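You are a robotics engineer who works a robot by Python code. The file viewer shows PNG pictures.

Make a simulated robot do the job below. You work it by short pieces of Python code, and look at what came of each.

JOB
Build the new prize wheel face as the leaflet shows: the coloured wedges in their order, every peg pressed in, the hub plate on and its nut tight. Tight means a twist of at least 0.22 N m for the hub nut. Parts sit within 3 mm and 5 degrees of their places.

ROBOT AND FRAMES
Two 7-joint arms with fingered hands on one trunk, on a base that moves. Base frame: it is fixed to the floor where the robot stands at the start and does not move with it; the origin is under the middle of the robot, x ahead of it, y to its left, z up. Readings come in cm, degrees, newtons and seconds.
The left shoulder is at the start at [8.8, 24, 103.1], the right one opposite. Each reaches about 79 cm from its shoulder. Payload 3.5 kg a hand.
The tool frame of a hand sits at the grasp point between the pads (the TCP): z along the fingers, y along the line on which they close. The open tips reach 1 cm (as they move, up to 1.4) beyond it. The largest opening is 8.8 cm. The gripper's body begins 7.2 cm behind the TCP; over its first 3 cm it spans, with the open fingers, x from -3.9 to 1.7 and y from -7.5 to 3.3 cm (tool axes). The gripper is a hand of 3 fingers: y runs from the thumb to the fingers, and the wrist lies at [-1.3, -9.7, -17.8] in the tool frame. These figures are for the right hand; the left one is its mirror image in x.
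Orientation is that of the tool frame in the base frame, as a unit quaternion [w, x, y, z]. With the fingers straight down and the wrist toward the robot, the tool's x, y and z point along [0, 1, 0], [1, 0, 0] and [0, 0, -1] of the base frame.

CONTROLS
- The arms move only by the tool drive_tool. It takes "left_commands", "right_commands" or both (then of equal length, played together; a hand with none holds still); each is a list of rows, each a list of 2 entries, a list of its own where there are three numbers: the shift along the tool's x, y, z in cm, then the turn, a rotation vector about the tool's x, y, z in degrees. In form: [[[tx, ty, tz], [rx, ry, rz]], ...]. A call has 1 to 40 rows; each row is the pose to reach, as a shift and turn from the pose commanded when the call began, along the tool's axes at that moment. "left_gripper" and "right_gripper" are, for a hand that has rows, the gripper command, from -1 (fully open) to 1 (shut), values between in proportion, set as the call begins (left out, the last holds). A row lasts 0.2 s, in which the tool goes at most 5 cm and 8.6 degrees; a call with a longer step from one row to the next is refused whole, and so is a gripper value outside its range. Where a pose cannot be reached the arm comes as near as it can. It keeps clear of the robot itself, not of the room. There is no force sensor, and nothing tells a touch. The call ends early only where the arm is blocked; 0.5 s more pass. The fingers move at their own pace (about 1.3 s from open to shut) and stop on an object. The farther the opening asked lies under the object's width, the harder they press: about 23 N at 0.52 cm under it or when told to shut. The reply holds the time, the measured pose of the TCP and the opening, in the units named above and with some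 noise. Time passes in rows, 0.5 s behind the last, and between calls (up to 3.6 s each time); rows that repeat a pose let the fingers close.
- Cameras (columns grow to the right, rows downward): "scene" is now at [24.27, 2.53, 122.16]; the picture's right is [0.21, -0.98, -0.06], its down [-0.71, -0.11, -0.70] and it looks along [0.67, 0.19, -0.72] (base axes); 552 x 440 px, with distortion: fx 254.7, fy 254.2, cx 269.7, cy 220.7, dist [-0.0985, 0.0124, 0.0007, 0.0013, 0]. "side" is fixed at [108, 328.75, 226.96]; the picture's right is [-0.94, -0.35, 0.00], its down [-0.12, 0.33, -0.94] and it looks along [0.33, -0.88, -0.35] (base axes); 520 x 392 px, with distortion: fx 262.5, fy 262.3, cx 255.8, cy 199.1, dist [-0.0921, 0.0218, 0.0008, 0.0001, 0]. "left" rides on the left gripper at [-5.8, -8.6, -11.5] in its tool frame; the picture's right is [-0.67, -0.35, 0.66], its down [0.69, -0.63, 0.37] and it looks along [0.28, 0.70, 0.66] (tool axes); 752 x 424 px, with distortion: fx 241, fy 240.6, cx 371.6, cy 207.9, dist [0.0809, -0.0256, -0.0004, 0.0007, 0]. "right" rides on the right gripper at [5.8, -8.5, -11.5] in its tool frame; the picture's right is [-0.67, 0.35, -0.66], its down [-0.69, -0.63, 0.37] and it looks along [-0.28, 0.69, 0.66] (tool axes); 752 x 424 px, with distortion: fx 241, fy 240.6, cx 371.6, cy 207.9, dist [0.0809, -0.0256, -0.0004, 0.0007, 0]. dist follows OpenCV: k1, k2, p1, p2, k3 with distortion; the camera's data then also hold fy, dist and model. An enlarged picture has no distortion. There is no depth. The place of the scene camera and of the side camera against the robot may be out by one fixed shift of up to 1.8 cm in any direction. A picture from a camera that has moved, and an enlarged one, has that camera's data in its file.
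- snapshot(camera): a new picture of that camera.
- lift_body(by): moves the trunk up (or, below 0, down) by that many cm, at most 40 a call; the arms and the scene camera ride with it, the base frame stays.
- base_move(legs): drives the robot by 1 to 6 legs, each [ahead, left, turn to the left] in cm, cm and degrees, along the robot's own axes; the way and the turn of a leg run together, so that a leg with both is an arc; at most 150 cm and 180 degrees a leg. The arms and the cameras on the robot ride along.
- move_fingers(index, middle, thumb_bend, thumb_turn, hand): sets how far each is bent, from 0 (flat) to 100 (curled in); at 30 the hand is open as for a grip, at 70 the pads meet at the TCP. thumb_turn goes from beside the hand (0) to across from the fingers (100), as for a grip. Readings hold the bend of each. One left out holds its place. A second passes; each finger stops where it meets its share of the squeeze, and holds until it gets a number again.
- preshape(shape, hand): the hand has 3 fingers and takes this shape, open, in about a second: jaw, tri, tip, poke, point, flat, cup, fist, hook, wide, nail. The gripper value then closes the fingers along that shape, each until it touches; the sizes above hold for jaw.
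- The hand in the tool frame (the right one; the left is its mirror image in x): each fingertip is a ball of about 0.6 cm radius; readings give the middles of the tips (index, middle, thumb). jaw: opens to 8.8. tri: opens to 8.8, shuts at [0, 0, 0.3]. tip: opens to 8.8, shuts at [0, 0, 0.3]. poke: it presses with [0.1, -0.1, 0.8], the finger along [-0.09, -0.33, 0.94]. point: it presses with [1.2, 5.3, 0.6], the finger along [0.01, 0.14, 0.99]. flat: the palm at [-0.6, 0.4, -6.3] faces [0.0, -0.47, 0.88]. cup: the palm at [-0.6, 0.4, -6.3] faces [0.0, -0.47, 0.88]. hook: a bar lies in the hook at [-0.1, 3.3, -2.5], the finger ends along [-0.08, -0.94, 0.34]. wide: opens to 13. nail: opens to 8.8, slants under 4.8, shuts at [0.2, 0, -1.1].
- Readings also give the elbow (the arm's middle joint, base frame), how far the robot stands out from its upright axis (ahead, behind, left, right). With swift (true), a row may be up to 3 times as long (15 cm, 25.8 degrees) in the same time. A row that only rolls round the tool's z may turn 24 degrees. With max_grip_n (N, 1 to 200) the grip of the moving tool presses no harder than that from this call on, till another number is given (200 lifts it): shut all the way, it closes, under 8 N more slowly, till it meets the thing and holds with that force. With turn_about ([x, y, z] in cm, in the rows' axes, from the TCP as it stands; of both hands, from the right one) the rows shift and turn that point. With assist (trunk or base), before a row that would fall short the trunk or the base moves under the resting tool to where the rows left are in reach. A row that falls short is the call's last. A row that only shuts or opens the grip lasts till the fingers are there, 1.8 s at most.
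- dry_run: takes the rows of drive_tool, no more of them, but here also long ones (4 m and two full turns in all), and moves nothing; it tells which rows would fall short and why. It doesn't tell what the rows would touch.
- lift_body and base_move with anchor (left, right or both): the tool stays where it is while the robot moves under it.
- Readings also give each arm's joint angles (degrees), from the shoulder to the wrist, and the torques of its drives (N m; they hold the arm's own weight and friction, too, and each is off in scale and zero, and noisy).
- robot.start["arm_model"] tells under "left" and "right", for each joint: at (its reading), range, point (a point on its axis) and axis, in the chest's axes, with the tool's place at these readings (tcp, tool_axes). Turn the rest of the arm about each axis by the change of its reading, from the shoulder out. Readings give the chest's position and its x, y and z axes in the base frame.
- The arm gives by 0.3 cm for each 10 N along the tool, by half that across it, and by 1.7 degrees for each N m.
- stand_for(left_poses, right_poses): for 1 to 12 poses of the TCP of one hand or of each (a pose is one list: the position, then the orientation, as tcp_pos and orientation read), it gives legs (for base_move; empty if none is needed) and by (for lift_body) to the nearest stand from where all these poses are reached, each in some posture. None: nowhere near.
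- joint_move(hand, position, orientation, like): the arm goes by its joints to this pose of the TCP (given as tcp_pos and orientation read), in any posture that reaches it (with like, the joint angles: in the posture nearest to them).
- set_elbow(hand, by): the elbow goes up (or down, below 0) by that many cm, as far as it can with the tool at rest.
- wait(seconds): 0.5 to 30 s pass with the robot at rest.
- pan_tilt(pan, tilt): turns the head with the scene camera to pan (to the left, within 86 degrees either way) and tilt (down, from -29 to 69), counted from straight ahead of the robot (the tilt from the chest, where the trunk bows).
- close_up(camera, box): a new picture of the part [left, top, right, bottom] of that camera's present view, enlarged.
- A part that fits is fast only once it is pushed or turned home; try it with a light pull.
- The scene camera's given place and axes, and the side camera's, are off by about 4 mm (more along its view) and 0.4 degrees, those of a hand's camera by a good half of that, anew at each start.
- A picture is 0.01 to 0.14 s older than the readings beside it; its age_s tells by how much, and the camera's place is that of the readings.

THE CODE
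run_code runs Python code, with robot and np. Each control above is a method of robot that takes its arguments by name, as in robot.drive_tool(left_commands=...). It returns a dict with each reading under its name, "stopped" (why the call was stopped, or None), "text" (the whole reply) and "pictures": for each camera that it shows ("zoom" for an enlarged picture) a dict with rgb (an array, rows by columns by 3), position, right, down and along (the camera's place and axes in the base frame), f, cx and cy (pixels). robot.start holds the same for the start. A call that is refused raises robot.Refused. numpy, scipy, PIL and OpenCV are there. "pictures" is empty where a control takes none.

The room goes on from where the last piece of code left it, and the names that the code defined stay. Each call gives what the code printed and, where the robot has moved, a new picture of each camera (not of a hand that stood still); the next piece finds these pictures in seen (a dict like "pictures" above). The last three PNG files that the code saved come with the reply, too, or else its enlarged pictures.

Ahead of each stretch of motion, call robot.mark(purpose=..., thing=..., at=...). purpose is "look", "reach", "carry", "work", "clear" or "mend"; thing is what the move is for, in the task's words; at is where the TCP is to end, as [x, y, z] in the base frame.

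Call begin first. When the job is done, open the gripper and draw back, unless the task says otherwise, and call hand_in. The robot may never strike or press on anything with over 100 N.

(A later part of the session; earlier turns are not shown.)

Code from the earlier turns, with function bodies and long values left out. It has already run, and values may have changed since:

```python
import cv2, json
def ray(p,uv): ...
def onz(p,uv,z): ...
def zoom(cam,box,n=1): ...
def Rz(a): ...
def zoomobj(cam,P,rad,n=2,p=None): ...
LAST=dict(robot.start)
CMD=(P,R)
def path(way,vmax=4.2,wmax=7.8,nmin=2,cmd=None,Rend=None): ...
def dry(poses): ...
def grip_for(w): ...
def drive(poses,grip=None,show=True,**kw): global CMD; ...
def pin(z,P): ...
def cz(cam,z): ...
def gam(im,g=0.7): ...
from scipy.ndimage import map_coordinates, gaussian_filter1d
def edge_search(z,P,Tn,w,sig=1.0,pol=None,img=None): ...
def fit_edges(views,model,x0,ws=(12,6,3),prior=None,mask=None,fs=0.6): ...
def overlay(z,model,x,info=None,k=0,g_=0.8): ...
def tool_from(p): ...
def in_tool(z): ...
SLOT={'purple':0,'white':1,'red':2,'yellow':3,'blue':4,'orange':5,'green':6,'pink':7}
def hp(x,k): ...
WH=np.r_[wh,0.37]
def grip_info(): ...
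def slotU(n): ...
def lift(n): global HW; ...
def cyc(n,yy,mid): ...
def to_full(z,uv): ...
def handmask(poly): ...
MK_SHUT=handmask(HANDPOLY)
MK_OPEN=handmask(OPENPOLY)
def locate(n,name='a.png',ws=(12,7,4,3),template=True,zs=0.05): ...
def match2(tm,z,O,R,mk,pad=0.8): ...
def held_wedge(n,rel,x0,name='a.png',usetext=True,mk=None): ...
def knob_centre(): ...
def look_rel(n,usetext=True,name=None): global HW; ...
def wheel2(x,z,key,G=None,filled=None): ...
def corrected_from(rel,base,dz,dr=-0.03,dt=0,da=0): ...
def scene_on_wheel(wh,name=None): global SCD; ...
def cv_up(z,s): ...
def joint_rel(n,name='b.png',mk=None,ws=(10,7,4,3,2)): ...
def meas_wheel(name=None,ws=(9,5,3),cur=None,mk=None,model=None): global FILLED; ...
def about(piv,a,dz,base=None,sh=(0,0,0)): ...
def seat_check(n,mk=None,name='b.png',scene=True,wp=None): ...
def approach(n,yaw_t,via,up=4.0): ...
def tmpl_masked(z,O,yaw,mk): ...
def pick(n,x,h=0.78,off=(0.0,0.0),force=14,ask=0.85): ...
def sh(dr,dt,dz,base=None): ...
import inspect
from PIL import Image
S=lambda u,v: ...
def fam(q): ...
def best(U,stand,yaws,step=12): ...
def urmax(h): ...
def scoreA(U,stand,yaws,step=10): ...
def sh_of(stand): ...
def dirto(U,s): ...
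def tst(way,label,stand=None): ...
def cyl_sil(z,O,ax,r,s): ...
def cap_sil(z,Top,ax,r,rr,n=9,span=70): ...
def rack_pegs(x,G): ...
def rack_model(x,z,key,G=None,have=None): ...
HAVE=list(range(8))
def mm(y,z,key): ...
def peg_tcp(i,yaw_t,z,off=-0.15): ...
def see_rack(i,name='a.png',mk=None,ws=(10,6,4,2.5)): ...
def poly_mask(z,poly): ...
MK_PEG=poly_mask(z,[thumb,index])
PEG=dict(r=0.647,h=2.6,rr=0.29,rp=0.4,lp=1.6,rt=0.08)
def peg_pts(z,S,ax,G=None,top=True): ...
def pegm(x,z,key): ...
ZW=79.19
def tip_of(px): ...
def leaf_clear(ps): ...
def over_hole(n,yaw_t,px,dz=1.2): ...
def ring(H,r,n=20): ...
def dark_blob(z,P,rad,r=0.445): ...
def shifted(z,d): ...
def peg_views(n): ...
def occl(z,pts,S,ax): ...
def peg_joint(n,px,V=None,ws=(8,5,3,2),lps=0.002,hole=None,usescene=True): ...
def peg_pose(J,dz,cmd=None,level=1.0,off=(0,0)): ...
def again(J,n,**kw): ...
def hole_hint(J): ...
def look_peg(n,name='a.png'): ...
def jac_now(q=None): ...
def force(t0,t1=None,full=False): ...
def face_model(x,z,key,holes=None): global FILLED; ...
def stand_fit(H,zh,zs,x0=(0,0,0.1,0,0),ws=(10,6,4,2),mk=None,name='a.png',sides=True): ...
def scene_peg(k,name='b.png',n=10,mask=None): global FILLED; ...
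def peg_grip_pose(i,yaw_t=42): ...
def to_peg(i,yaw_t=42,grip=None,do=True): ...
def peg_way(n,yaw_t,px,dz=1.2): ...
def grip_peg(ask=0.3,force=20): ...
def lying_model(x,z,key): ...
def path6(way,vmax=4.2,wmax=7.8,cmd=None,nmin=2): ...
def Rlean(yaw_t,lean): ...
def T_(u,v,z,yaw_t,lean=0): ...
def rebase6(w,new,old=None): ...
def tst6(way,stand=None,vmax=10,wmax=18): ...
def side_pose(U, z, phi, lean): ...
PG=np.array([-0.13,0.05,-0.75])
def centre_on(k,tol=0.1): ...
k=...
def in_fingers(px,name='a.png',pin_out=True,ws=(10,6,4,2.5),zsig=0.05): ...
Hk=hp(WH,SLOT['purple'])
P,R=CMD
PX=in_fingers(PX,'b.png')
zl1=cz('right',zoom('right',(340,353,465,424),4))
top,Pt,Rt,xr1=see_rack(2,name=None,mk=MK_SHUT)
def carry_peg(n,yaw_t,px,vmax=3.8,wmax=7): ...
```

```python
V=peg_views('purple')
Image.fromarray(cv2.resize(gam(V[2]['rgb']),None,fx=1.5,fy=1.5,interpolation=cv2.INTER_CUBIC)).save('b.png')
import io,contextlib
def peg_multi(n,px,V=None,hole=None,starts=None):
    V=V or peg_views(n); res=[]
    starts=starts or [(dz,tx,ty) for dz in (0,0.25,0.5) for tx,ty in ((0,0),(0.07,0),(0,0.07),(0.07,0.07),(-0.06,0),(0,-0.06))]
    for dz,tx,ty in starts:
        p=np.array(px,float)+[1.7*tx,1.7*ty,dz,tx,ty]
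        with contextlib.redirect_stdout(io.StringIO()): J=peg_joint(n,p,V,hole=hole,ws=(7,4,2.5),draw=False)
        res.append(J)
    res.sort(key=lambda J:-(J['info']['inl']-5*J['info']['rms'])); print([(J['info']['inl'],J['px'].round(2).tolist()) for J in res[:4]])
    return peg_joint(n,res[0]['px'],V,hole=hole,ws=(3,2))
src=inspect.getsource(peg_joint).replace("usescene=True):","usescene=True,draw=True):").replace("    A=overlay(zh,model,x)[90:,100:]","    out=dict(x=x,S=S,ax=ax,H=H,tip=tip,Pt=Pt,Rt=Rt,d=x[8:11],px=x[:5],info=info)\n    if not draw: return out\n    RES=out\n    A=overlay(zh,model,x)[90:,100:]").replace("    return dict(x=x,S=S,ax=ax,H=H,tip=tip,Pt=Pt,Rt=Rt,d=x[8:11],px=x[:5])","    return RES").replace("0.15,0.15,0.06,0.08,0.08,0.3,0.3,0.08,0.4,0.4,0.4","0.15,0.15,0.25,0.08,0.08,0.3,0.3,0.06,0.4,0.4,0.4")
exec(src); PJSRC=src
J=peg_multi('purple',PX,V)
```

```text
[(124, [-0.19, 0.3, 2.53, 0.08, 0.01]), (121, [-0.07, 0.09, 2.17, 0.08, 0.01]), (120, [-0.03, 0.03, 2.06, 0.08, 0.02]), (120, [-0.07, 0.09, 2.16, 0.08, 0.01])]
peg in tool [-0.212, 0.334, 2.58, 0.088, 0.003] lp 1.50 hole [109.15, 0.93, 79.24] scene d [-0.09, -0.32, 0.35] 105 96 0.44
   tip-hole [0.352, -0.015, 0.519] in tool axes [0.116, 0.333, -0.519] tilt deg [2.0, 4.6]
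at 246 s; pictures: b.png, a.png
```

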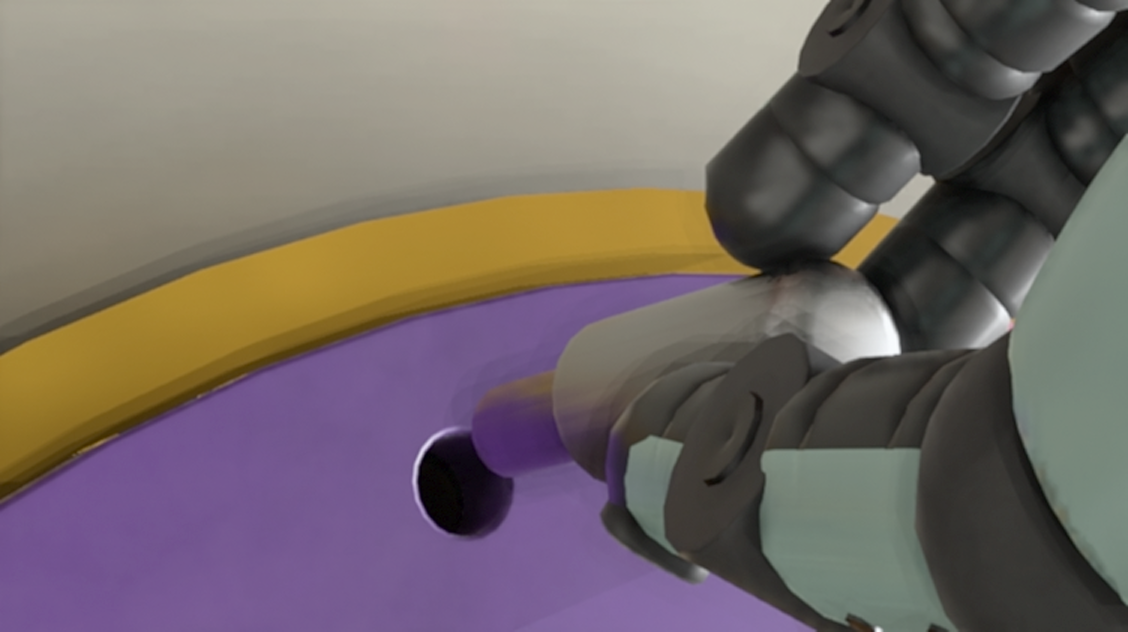

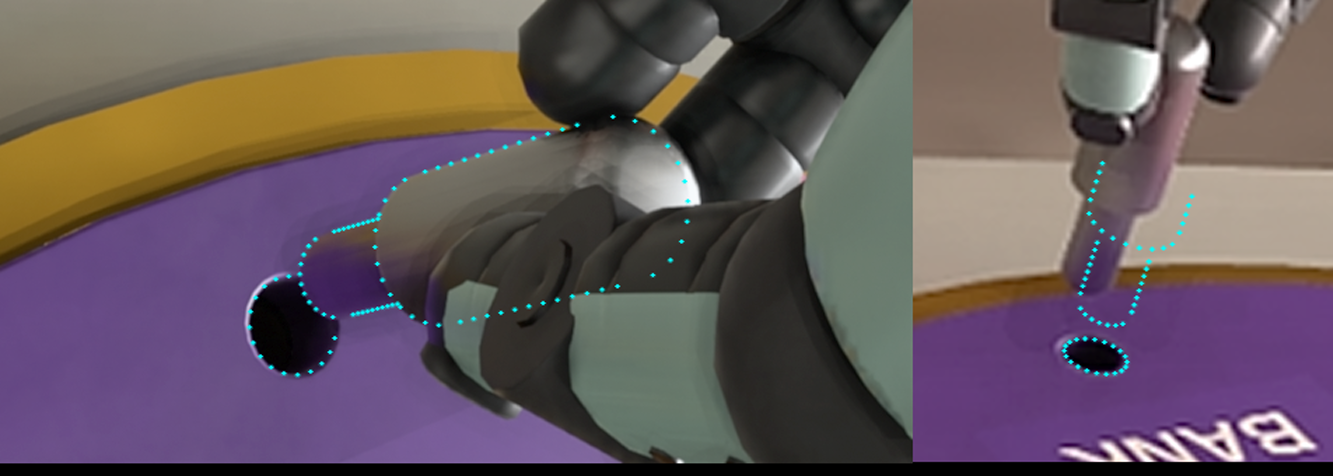

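```python
def edge_score(z,P,Tn,m=None,cap=12):
    e,n,ok,b=edge_search(z,P,Tn,1.0); u=pin(z,P)
    img=z['rgb'].astype(np.float32); s=0
    a=np.stack([map_coordinates(img[...,c],[(u+1.5*n)[:,1],(u+1.5*n)[:,0]],order=1,mode='nearest')-map_coordinates(img[...,c],[(u-1.5*n)[:,1],(u-1.5*n)[:,0]],order=1,mode='nearest') for c in range(3)],-1)
    g=np.minimum(np.linalg.norm(a,axis=1),cap*3)
    if m is not None: g=g[m(z,u)]
    return g.mean()
def peg_scene_pts(z,S,ax):
    G=PEG; a=[cyl_sil(z,S,ax,G['r'],-np.linspace(0.1,0.7,5)),cap_sil(z,S,ax,G['r'],0.03,9,70),cyl_sil(z,S,ax,G['rp'],np.linspace(0.5,G['lp']-0.3,8)),cap_sil(z,S+ax*G['lp'],ax,G['rp'],G['rt'],7,60)]
    return np.vstack([b[0] for b in a]),np.vstack([b[1] for b in a])
def peg_two(n,px,V=None,hole=None,show=True):
    V=V or peg_views(n); Pt,Rt,zh,zs,H0=V; px=np.array(px,float)
    zt=in_tool(zh)
    def model(x,z,key): return (*peg_pts(z,x[:3],np.array([x[3],x[4],1.0])),None)
    res=[]
    for dz,tx,ty in [(dz,tx,ty) for dz in (0,0.3) for tx in (-0.07,0,0.07,0.14) for ty in (-0.1,0,0.07)]:
        x0=px+[1.7*tx,1.7*ty,dz,tx,ty]
        x,info=fit_edges([zt],model,x0,ws=(9,5,3),mask=MK_PEG,prior=lambda y:np.r_[(y[:2]-y[3:]*(y[2]-0.3)-[-0.17,0.05])/0.06,(y[2]-px[2])/0.5,y[3:]/0.3])
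        res.append((edge_score(zt,*model(x,zt,None)[:2],MK_PEG),x))
    res.sort(key=lambda r:-r[0]); x=res[0][1]
    if show: print('hand only',[(round(float(s),1),y.round(2).tolist()) for s,y in res[:3]])
    if hole is None:
        u,sc=dark_blob(zh,H0,0.7); H=onz(zh,u,ZW); u2,sc2=dark_blob(zs,H+[0.1,0.4,-0.3],1.0)
        r_=ray(zs,u2)[0]; o=np.array(zs['position']); hole=(H,(H-o)-r_*((H-o)@r_))
    H,d0=hole; cam=np.array(zt['position']); ax=np.array([x[3],x[4],1.0]); ax/=np.linalg.norm(ax); E=x[:3]+1.5*ax; T=x[:3]-2.6*ax; best=[]
    for a in np.arange(-0.5,0.51,0.05):
        for b in np.arange(-0.3,0.31,0.1):
            E2=E+(a+b)*(E-cam)/np.linalg.norm(E-cam); T2=T+a*(T-cam)/np.linalg.norm(T-cam); ax2=(E2-T2)/np.linalg.norm(E2-T2); S2=E2-1.5*ax2
            P,Tn=peg_scene_pts(shifted(zs,d0),Pt+Rt@S2,Rt@ax2); best.append((edge_score(zs,P-d0,Tn)-6*b*b/0.09*0.3,a,b,np.r_[S2,ax2[:2]/ax2[2]]))
    best.sort(key=lambda r:-r[0])
    if show: print('scene',[(round(float(s),1),round(float(a),2),round(float(b),2)) for s,a,b,_ in best[:3]])
    return peg_joint(n,best[0][3],V,hole=hole,ws=(4,3,2))
J=peg_two('purple',PX,V)
```

```text
hand only [(30.5, [-0.06, 0.09, 2.16, 0.08, 0.01]), (30.2, [-0.06, 0.08, 2.15, 0.08, 0.01]), (30.2, [-0.06, 0.08, 2.15, 0.08, 0.01])]
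scene [(33.4, -0.1, 0.0), (33.2, -0.2, 0.0), (33.2, -0.0, -0.1)]
peg in tool [-0.065, 0.085, 2.158, 0.084, 0.014] lp 1.50 hole [109.21, 0.84, 79.07] scene d [-0.41, -0.41, 0.38] 137 121 0.42
   tip-hole [0.132, 0.287, 1.112] in tool axes [0.315, 0.017, -1.112] tilt deg [2.6, 4.1]
at 246 s; pictures: a.png
```

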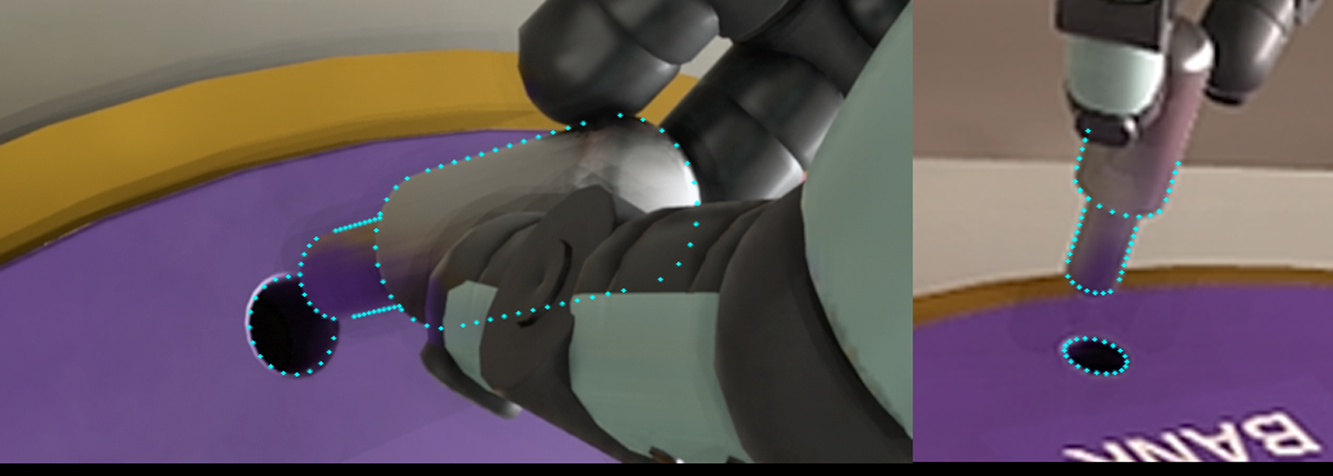

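```python
ps=[peg_pose(J,0.8),peg_pose(J,0.3)]; print(dry(ps+[peg_pose(J,-2.6)]))
r=drive(ps,show=False); grip_info()
J2=peg_two('purple',J['px'])
```

```text
every row is in reach
TEXT: ["right joints allow a turn about the tool's z of: [20.0, -20.0]"]
z 83.06 cmd 82.96 w 0.67 [[0.49, 0.85, 0.28], [-0.88, 1.0, 0.45], [-0.09, -1.14, 0.26]] [68.0, 66.0, 67.0, 100.0]
hand only [(30.7, [-0.05, 0.1, 2.17, 0.1, 0.01]), (30.5, [-0.05, 0.09, 2.16, 0.1, 0.01]), (30.5, [-0.05, 0.09, 2.16, 0.1, 0.01])]
scene [(32.3, -0.15, 0.0), (32.1, -0.2, 0.0), (31.9, -0.3, 0.1)]
peg in tool [-0.043, 0.085, 2.154, 0.096, 0.015] lp 1.50 hole [109.25, 1.06, 79.13] scene d [0.07, -0.28, 0.17] 124 110 0.31
   tip-hole [-0.086, -0.087, 0.308] in tool axes [-0.139, -0.052, -0.296] tilt deg [0.1, 0.5]
at 247 s; pictures: scene, right, side, a.png
```

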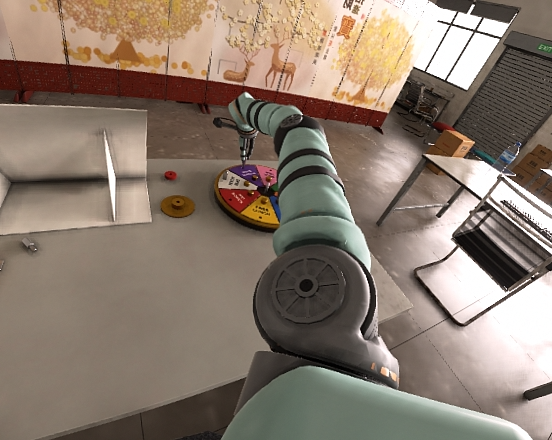

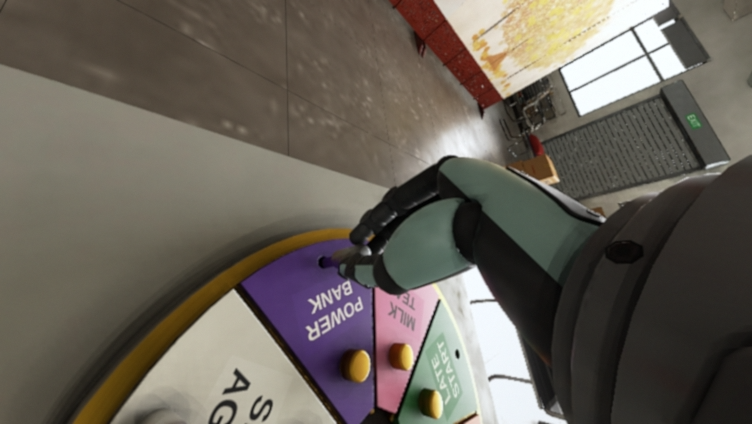

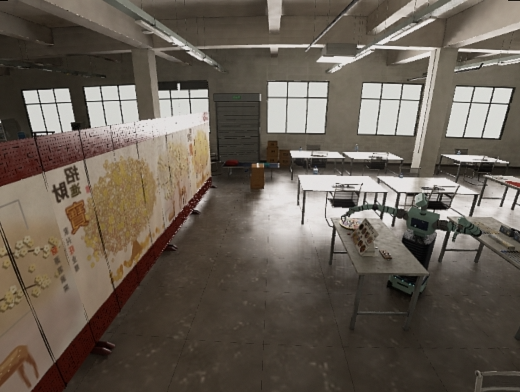

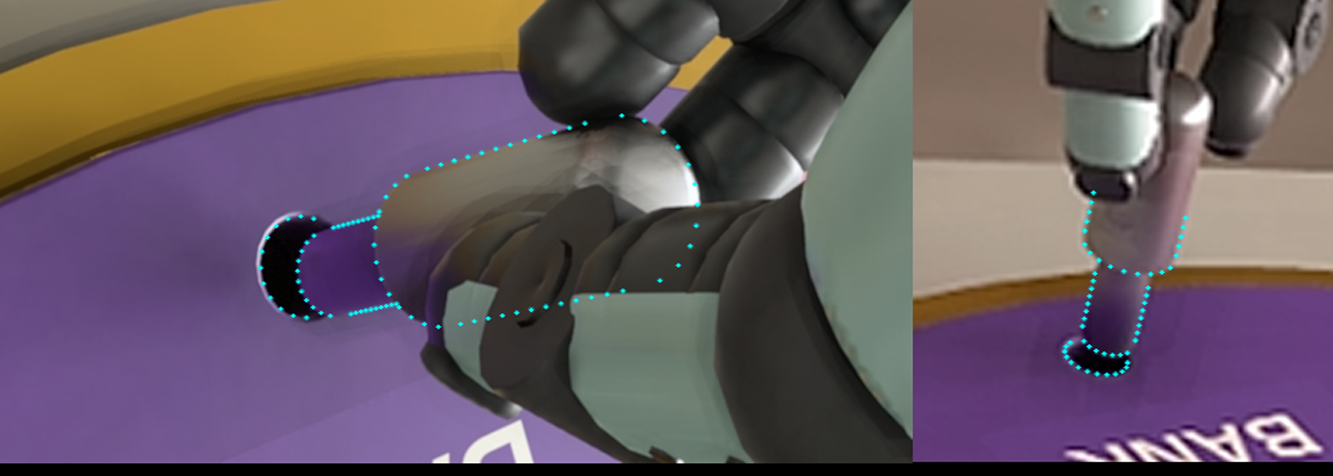

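```python
J=J2; C0=CMD; T0=LAST['right_joint torques']
robot.mark(purpose='work',thing='peg',at=[float(v) for v in peg_pose(J,-1.5)[0]])
r=drive([peg_pose(J,d,level=0) for d in (0.15,-0.15,-0.55,-0.95)],show=False); grip_info(); print(force(T0)[0])
look_peg('purple')
```

```text
TEXT: ["right joints allow a turn about the tool's z of: [10.0, -20.0]"]
z 81.81 cmd 81.71 w 0.67 [[0.49, 0.85, 0.28], [-0.88, 1.0, 0.45], [-0.09, -1.14, 0.26]] [68.0, 66.0, 67.0, 100.0]
[0.53 0.56 0.53]
at 248 s; pictures: scene, right, side, a.png
```

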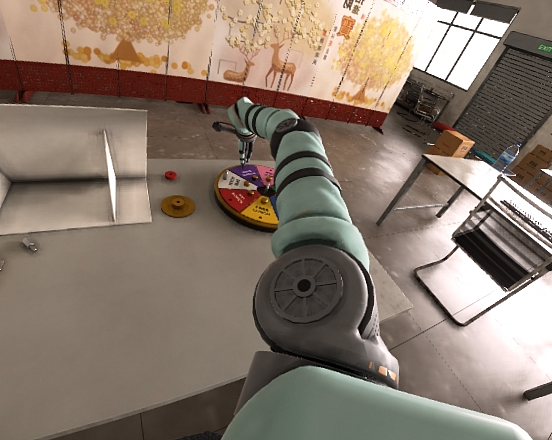

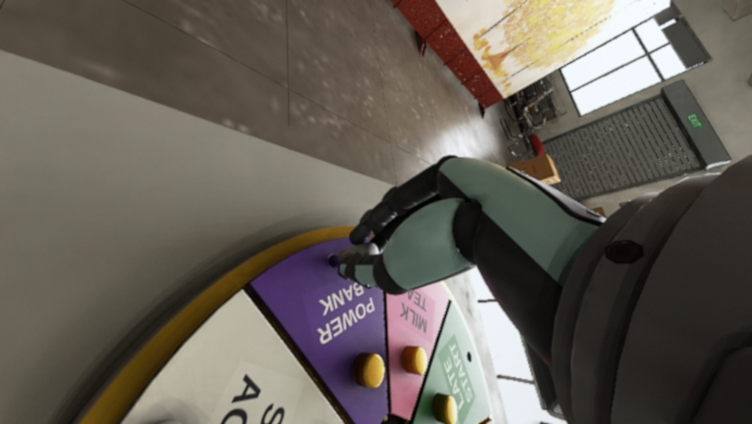

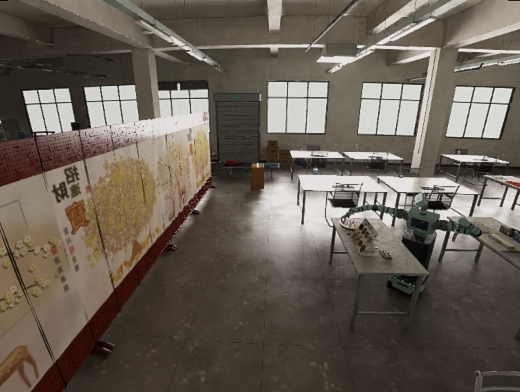

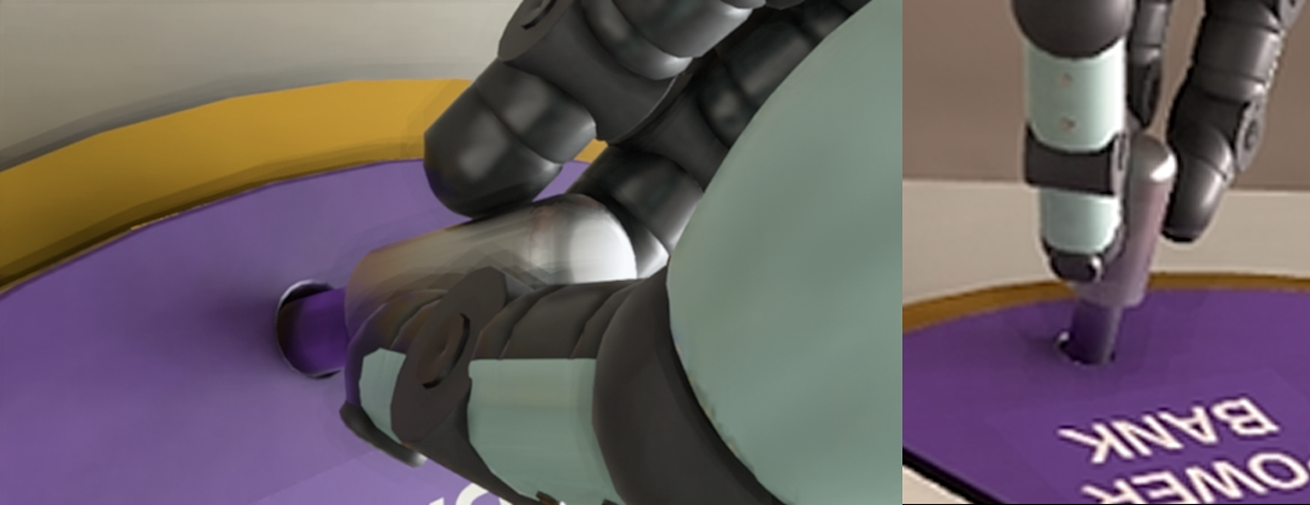

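```python
px=J['px'].copy(); px[2]-=0.65
V=peg_views('purple')
u,sc=dark_blob(V[2],J['H'],0.5)
J3=peg_two('purple',px,V,hole=(J['H'],J['d']))
Image.fromarray(cv2.resize(gam(V[2]['rgb'])[150:350,200:550],None,fx=3,fy=3,interpolation=cv2.INTER_CUBIC)).save('b.png')
```

```text
hand only [(24.3, [0.01, -0.2, 1.08, 0.07, 0.05]), (24.0, [0.02, -0.22, 1.06, 0.07, 0.05]), (20.2, [-0.2, 0.16, 1.76, 0.04, 0.07])]
scene [(27.5, 0.3, -0.1), (27.5, 0.2, 0.1), (27.4, 0.1, 0.2)]
peg in tool [-0.067, -0.067, 1.323, 0.098, 0.004] lp 1.50 hole [109.2, 1.0, 79.15] scene d [0.08, -0.28, 0.26] 75 72 0.33
   tip-hole [-0.128, 0.032, -0.113] in tool axes [-0.009, -0.129, 0.116] tilt deg [-0.3, 0.9]
at 248 s; pictures: a.png, b.png
```

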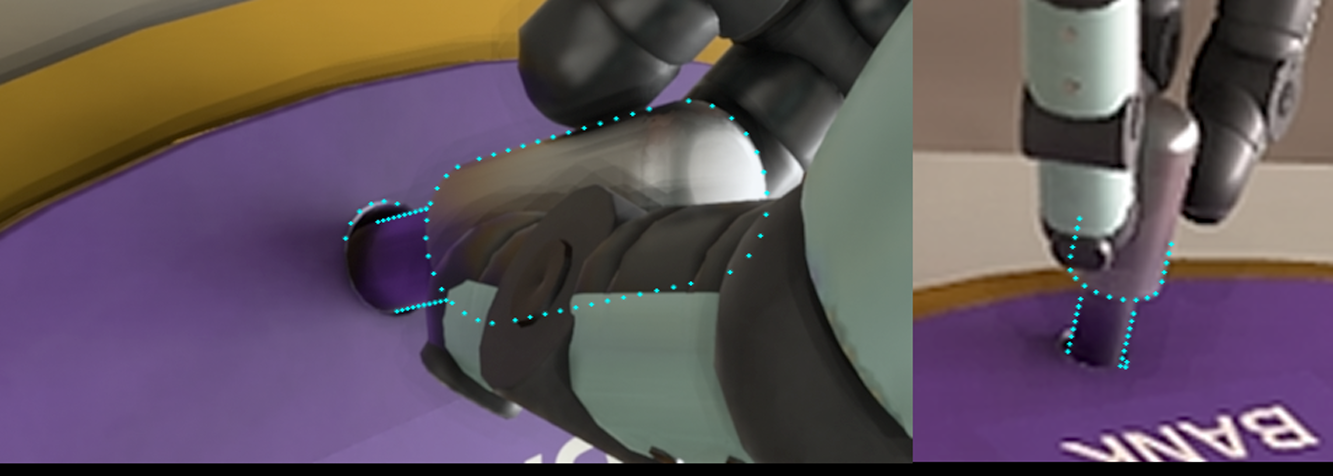

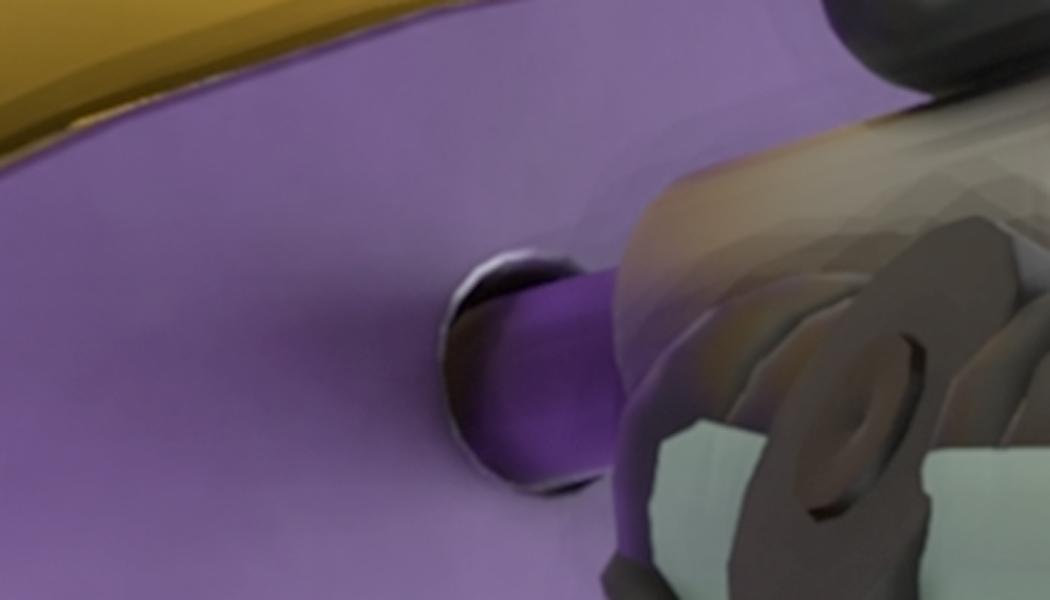

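```python
robot.mark(purpose='mend',thing='peg',at=[float(v) for v in peg_pose(J3,0.15)[0]])
drive([CMD],grip=grip_for(0.45),max_grip_n=15,show=False); grip_info()
P,R=CMD; Pn,Rn=peg_pose(J3,0.2,level=0)
drive([(P+[0,0,0.3],R),(Pn,Rn)],show=False); grip_info()
J4=peg_two('purple',J3['px'])
```

```text
TEXT: ["right joints allow a turn about the tool's z of: [10.0, -20.0]"]
z 81.77 cmd 81.71 w 0.73 [[0.46, 0.71, 0.2], [-0.92, 0.87, 0.35], [0.0, -1.01, 0.25]] [70.0, 67.0, 66.0, 100.0]
TEXT: ["right joints allow a turn about the tool's z of: [10.0, -20.0]"]
z 81.96 cmd 82.02 w 0.68 [[0.45, 0.57, 0.25], [-1.04, 0.86, 0.3], [0.02, -0.94, 0.19]] [70.0, 67.0, 67.0, 100.0]
hand only [(26.4, [-0.15, -0.02, 1.33, 0.1, -0.06]), (24.8, [-0.23, 0.12, 1.6, 0.15, -0.13]), (24.5, [-0.35, 0.32, 1.82, 0.07, -0.04])]
scene [(28.7, 0.15, 0.0), (28.6, 0.05, 0.1), (28.4, -0.05, 0.2)]
peg in tool [-0.149, -0.018, 1.322, 0.098, -0.058] lp 1.50 hole [109.27, 0.95, 79.22] scene d [0.01, -0.33, 0.35] 96 88 0.38
   tip-hole [-0.093, -0.039, 0.052] in tool axes [-0.075, -0.072, -0.044] tilt deg [-3.8, 2.1]
at 249 s; pictures: scene, side, a.png
```

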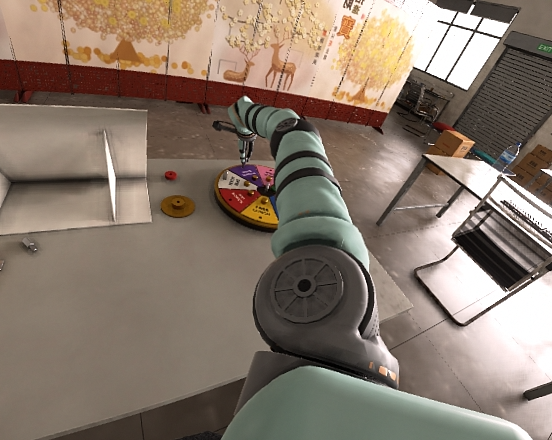

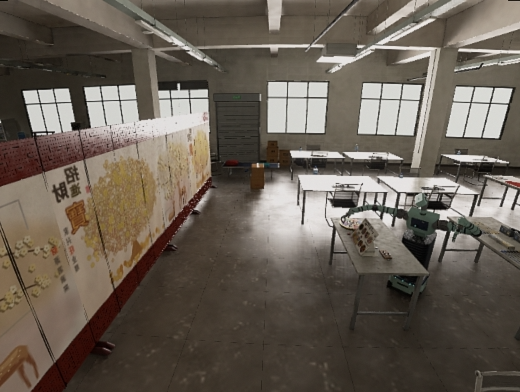

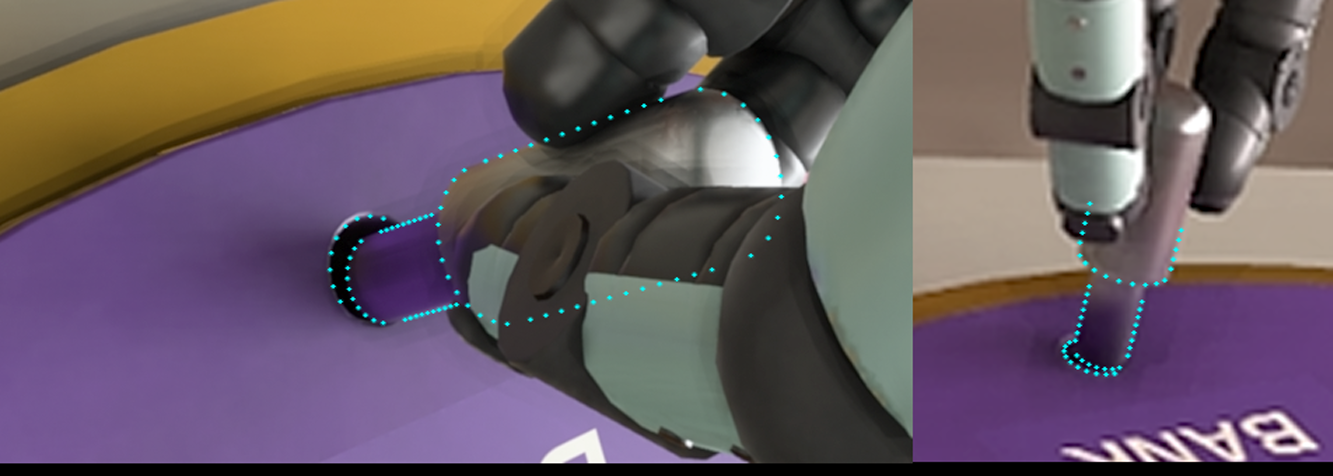

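```python
J=J4; C0=CMD
robot.mark(purpose='work',thing='peg',at=[float(v) for v in peg_pose(J,-1.5)[0]])
ps=[peg_pose(J,d,level=0.85,off=(0.02,0.01)) for d in (0.2,0.1,-0.2,-0.6,-0.95)]; print(dry(ps+[peg_pose(J,-2.7,level=0.85)]))
r=drive(ps,show=False); grip_info(); print(force(T0)[0],LAST['right_joint angles'])
look_peg('purple')
```

```text
every row is in reach
TEXT: ["right joints allow a turn about the tool's z of: [20.0, -30.0]"]
z 81.13 cmd 81.02 w 0.65 [[0.71, 0.49, 0.15], [-0.88, 1.06, 0.42], [-0.08, -0.83, 0.15]] [71.0, 66.0, 67.0, 100.0]
[1.32 0.49 1.78] [78.7, 93.3, -104.0, 42.7, -104.2, 57.1, -131.7]
at 251 s; pictures: scene, right, side, a.png
```

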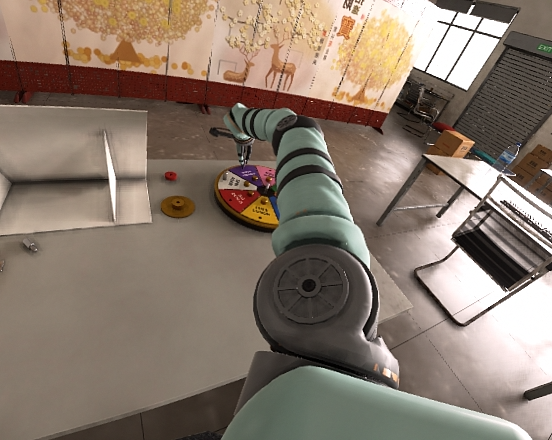

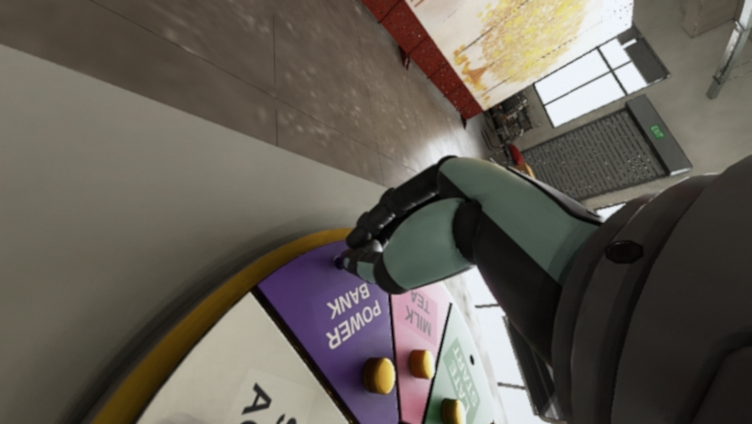

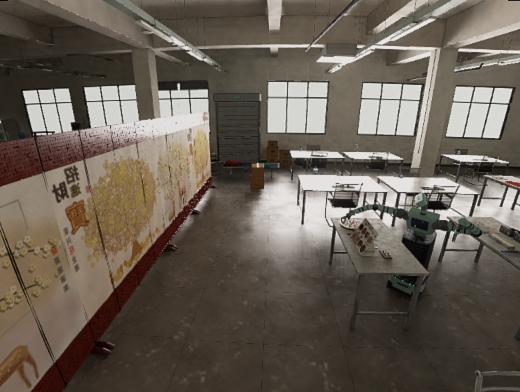

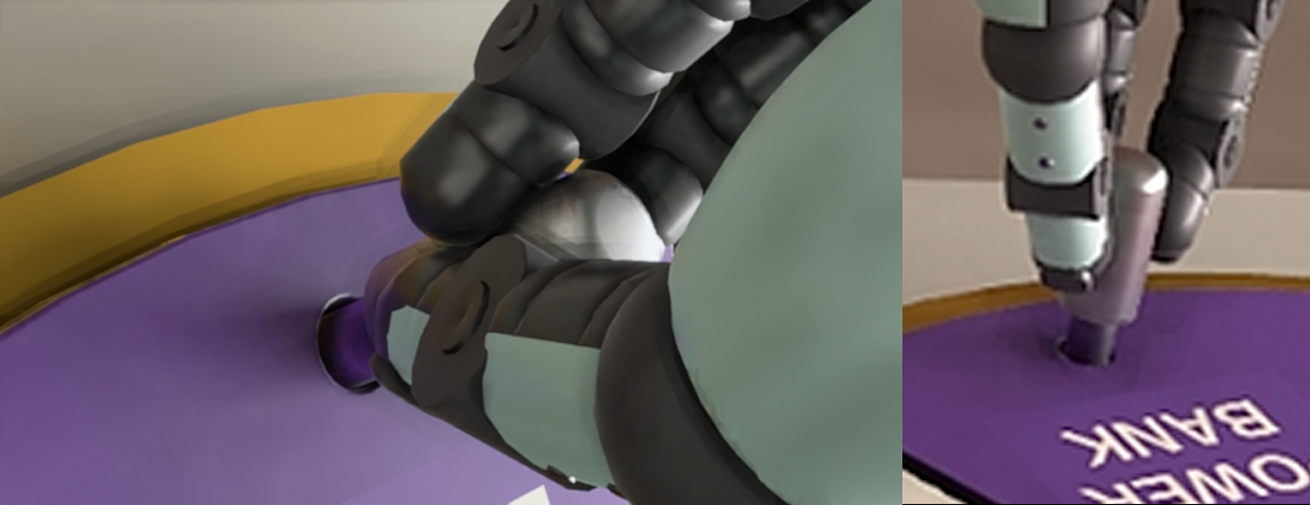

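```python
px=J['px'].copy(); px[2]-=0.25
V=peg_views('purple'); Pt,Rt,zh,zs,H0=V
Image.fromarray(cv2.resize(gam(zh['rgb'])[100:380,200:680],None,fx=2.3,fy=2.3,interpolation=cv2.INTER_CUBIC)).save('b.png')
fix=scene_on_wheel(WH); H=np.array([*hp(WH,0)[:2],ZW]); z2=cv_up(fix(zoomobj('scene',H+[0,0,1.5],3,10)),6); im=gam(z2['rgb'],0.9); c=pin(z2,H+[0,0,2])[0].astype(int)
e=np.cross([0,0,1.],H-z2['position']); e/=np.linalg.norm(e)
for o in (-0.647,0,0.647):
    for t in np.arange(0,4.1,0.5): cv2.circle(im,tuple(np.round(pin(z2,H+o*e+[0,0,t])[0]).astype(int).tolist()),2,(255,255,0),-1)
Image.fromarray(im[c[1]-330:c[1]+260,c[0]-280:c[0]+280]).save('c.png')
J5=peg_two('purple',px,V,hole=(J['H'],J['d']))
```

```text
scene on wheel [ 0.09  0.38 -0.29  0.04  0.09  0.  ] 104 102 0.29
hand only [(19.1, [-0.2, -0.06, 0.9, -0.0, 0.05]), (18.9, [-0.25, 0.03, 1.03, -0.01, 0.02]), (17.2, [-0.1, -0.18, 1.01, 0.11, -0.06])]
scene [(24.4, -0.35, 0.0), (24.1, -0.5, 0.1), (24.1, -0.3, -0.1)]
peg in tool [-0.077, -0.264, 0.571, -0.031, 0.086] lp 1.50 hole [109.26, 1.04, 79.23] scene d [0.01, -0.22, 0.33] 63 51 0.55
   tip-hole [0.036, 0.008, -0.017] in tool axes [0.023, 0.03, 0.016] tilt deg [4.4, -9.6]
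at 251 s; pictures: b.png, c.png, a.png
```

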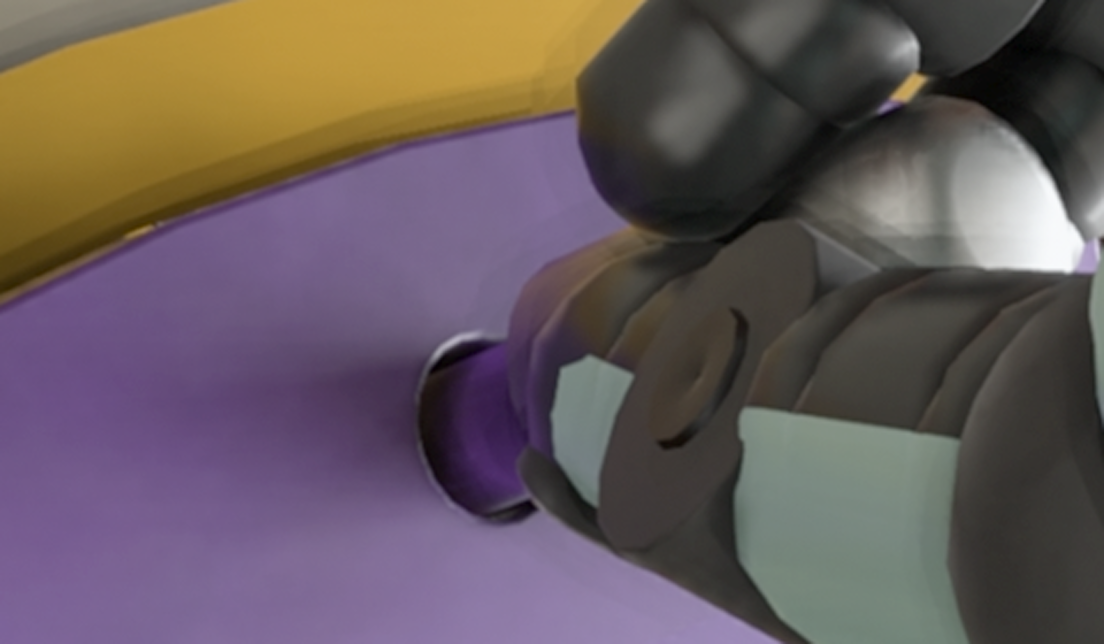

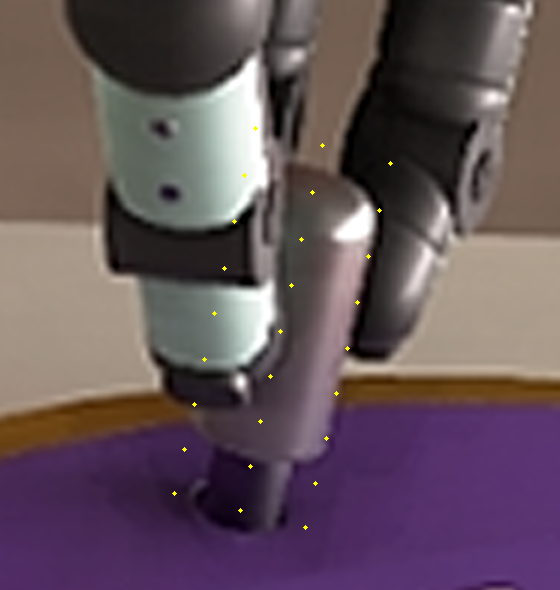

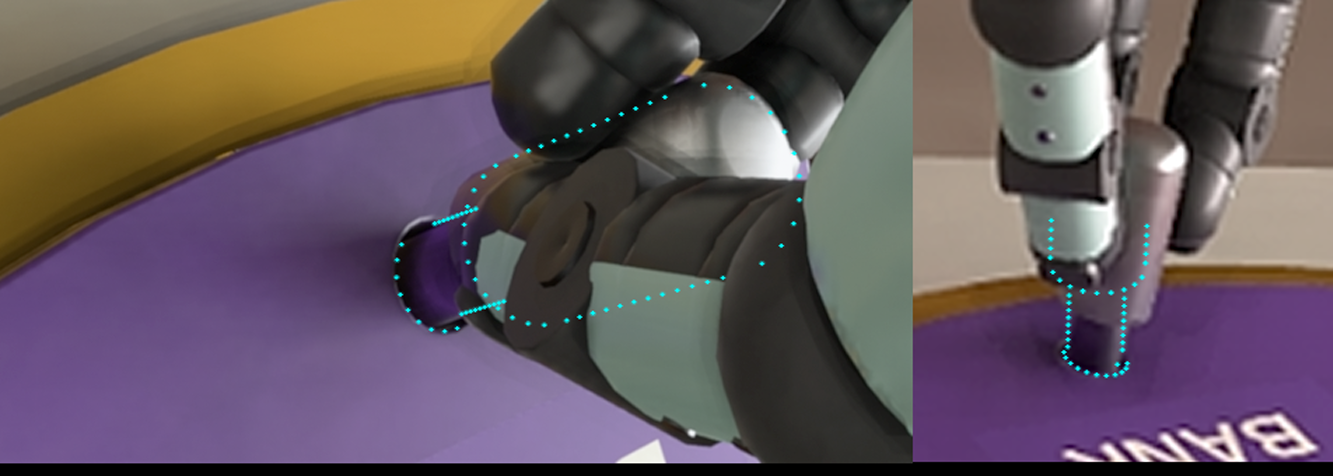

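```python
robot.mark(purpose='mend',thing='peg',at=[float(v) for v in CMD[0]])
r=drive([CMD],grip=grip_for(2.6),show=False); grip_info()
def stand_now(k,mk=None,x0=(0,0,0.6,0,0),name='a.png',box=(290,215,415,286)):
    mk=mk or MK_OPEN
    wh,p=meas_wheel(mk=mk,model=face_model); fix=scene_on_wheel(wh); H=np.array([*wh[:2],wh[3]+0.8])+Rz(wh[2]+45*k)@[13.495,0,0]
    zs=fix(zoomobj('scene',H+[0,0,2],3,8)); zh=cz('right',zoom('right',box,4)); x=stand_fit(H,zh,zs,x0=x0,mk=mk,name=name,ws=(14,9,5,3,2))
    Pt,Rt=tool_from(p); S=H+x[:3]; ax=np.array([x[3],x[4],-1.0]); ax/=np.linalg.norm(ax); top=S-2.6*ax; print('top in tool',Rt.T@(top-Pt),'axis in tool',Rt.T@ax)
    return dict(H=H,S=S,ax=ax,top=top,Pt=Pt,Rt=Rt,x=x)
PEGGED=[1,0]
Q=stand_now(0)
```

```text
TEXT: ["right joints allow a turn about the tool's z of: [20.0, -30.0]"]
z 81.01 cmd 81.02 w 2.7 [[0.47, 1.96, 0.23], [-0.93, 1.89, 0.31], [-0.03, -1.94, 0.21]] [59.0, 58.0, 57.0, 100.0]
wheel [97.815, -6.218, 32.209, 78.331] 49 48 0.46 [48, 48, 48, 48, 48, 48, 48, 48, 48, 48, 48]
scene on wheel [ 0.1   0.31 -0.28  0.08  0.03 -0.  ] 110 106 0.33
shoulder-hole [0.029, 0.019, 0.423] tilt [-5.8, 2.8] 58 48 0.57
top in tool [-0.45  0.26 -1.06] axis in tool [ 0.1  -0.16  0.98]
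at 252 s; pictures: scene, right, side, a.png
```

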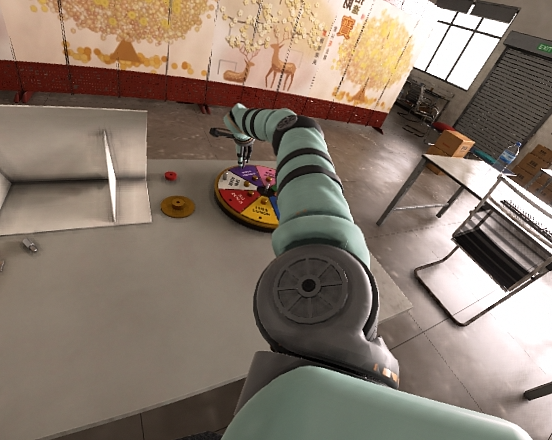

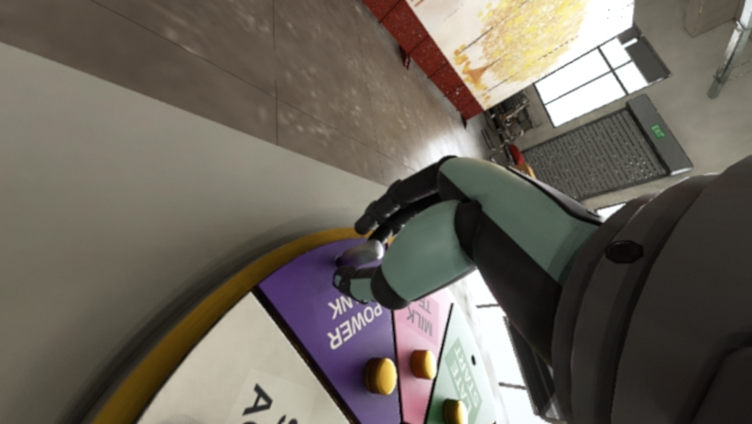

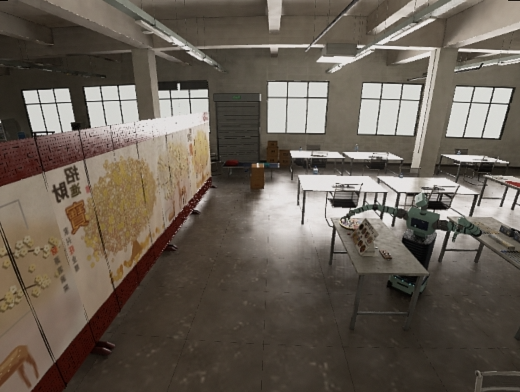

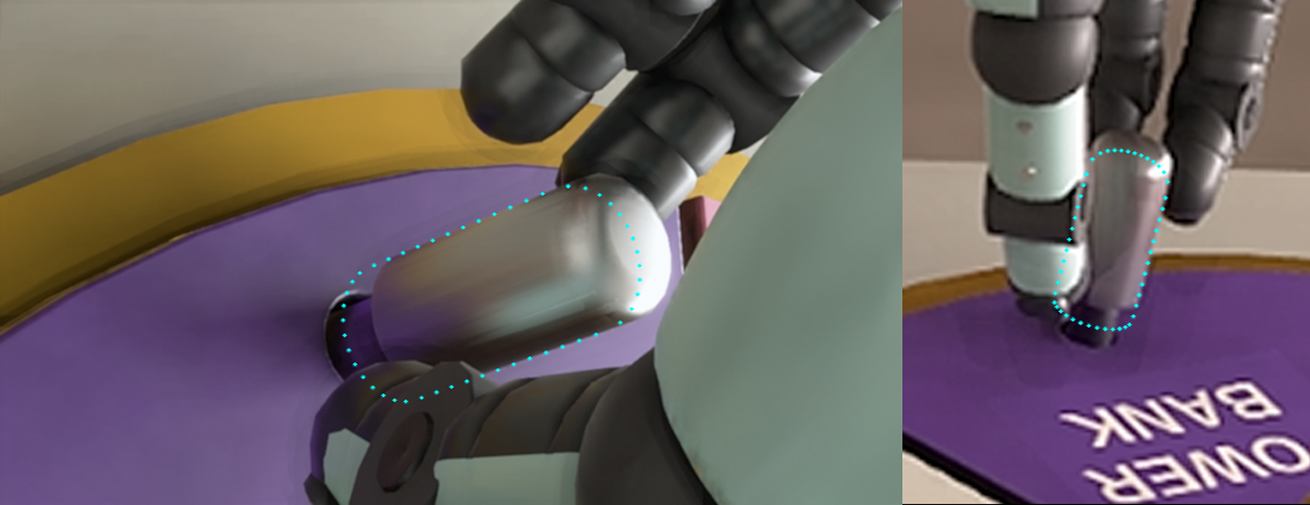

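```python
def stand_now(k,mk=None,hs=(0,0.3,0.6,0.9),name='a.png',box=(290,215,415,286),tilts=((0,0),(0.08,0),(-0.08,0),(0,0.08),(0,-0.08))):
    mk=mk or MK_OPEN
    wh,p=meas_wheel(mk=mk,model=face_model); fix=scene_on_wheel(wh); H=np.array([*wh[:2],wh[3]+0.8])+Rz(wh[2]+45*k)@[13.495,0,0]
    zs=fix(zoomobj('scene',H+[0,0,2],3,8)); zh=cz('right',zoom('right',box,4))
    def model(x,z,key):
        S=H+x[:3]; ax=np.array([x[3],x[4],-1.0]); ax/=np.linalg.norm(ax)
        a=[cyl_sil(z,S,ax,PEG['r'],-np.linspace(0.1,PEG['h']-0.4,12)),cap_sil(z,S,ax,PEG['r'],0.03,13,75),cap_sil(z,S-ax*PEG['h'],-ax,PEG['r'],PEG['rr'],13,80)]
        return np.vstack([b[0] for b in a]),np.vstack([b[1] for b in a]),None
    m=lambda z,uv: mk(z,uv) if z is zh else np.ones(len(uv),bool); res=[]
    for h in hs:
        for t in tilts:
            x,info=fit_edges([zh,zs],model,[-t[0]*h,-t[1]*h,h,*t],ws=(9,5,3),mask=m,prior=lambda x:np.r_[x[:2]+x[3:]*x[2],x[2:]]/[0.1,0.1,1,0.15,0.15]*0.5)
            res.append((edge_score(zh,*model(x,zh,None)[:2],mk)+edge_score(zs,*model(x,zs,None)[:2]),x))
    res.sort(key=lambda r:-r[0]); print([(round(float(s),1),y.round(2).tolist()) for s,y in res[:3]])
    x=stand_fit(H,zh,zs,x0=res[0][1],mk=mk,name=name,ws=(3,2))
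    Pt,Rt=tool_from(p); S=H+x[:3]; ax=np.array([x[3],x[4],-1.0]); ax/=np.linalg.norm(ax); top=S-2.6*ax; print('top in tool',Rt.T@(top-Pt),'axis in tool',Rt.T@ax)
    return dict(H=H,S=S,ax=ax,top=top,Pt=Pt,Rt=Rt,x=x)
exec(inspect.getsource(stand_fit).replace("np.array(x)/[0.07,0.07,0.5,0.08,0.08]*0.5","np.r_[x[:2]+x[3:]*x[2],x[2:]]/[0.1,0.1,1,0.15,0.15]*0.5"))
Q=stand_now(0)
```

```text
wheel [97.816, -6.22, 32.209, 78.332] 49 47 0.47 [47, 47, 47, 47, 47, 47, 47, 47, 47, 47, 47]
scene on wheel [ 0.09  0.31 -0.27  0.06  0.04  0.  ] 110 105 0.32
[(64.0, [0.08, -0.02, 0.78, -0.08, 0.03]), (64.0, [0.08, -0.02, 0.78, -0.08, 0.03]), (64.0, [0.08, -0.02, 0.78, -0.08, 0.03])]
shoulder-hole [0.081, -0.017, 0.778] tilt [-4.8, 1.5] 62 54 0.48
top in tool [-0.46  0.28 -1.42] axis in tool [ 0.09 -0.14  0.99]
at 252 s; pictures: a.png
```

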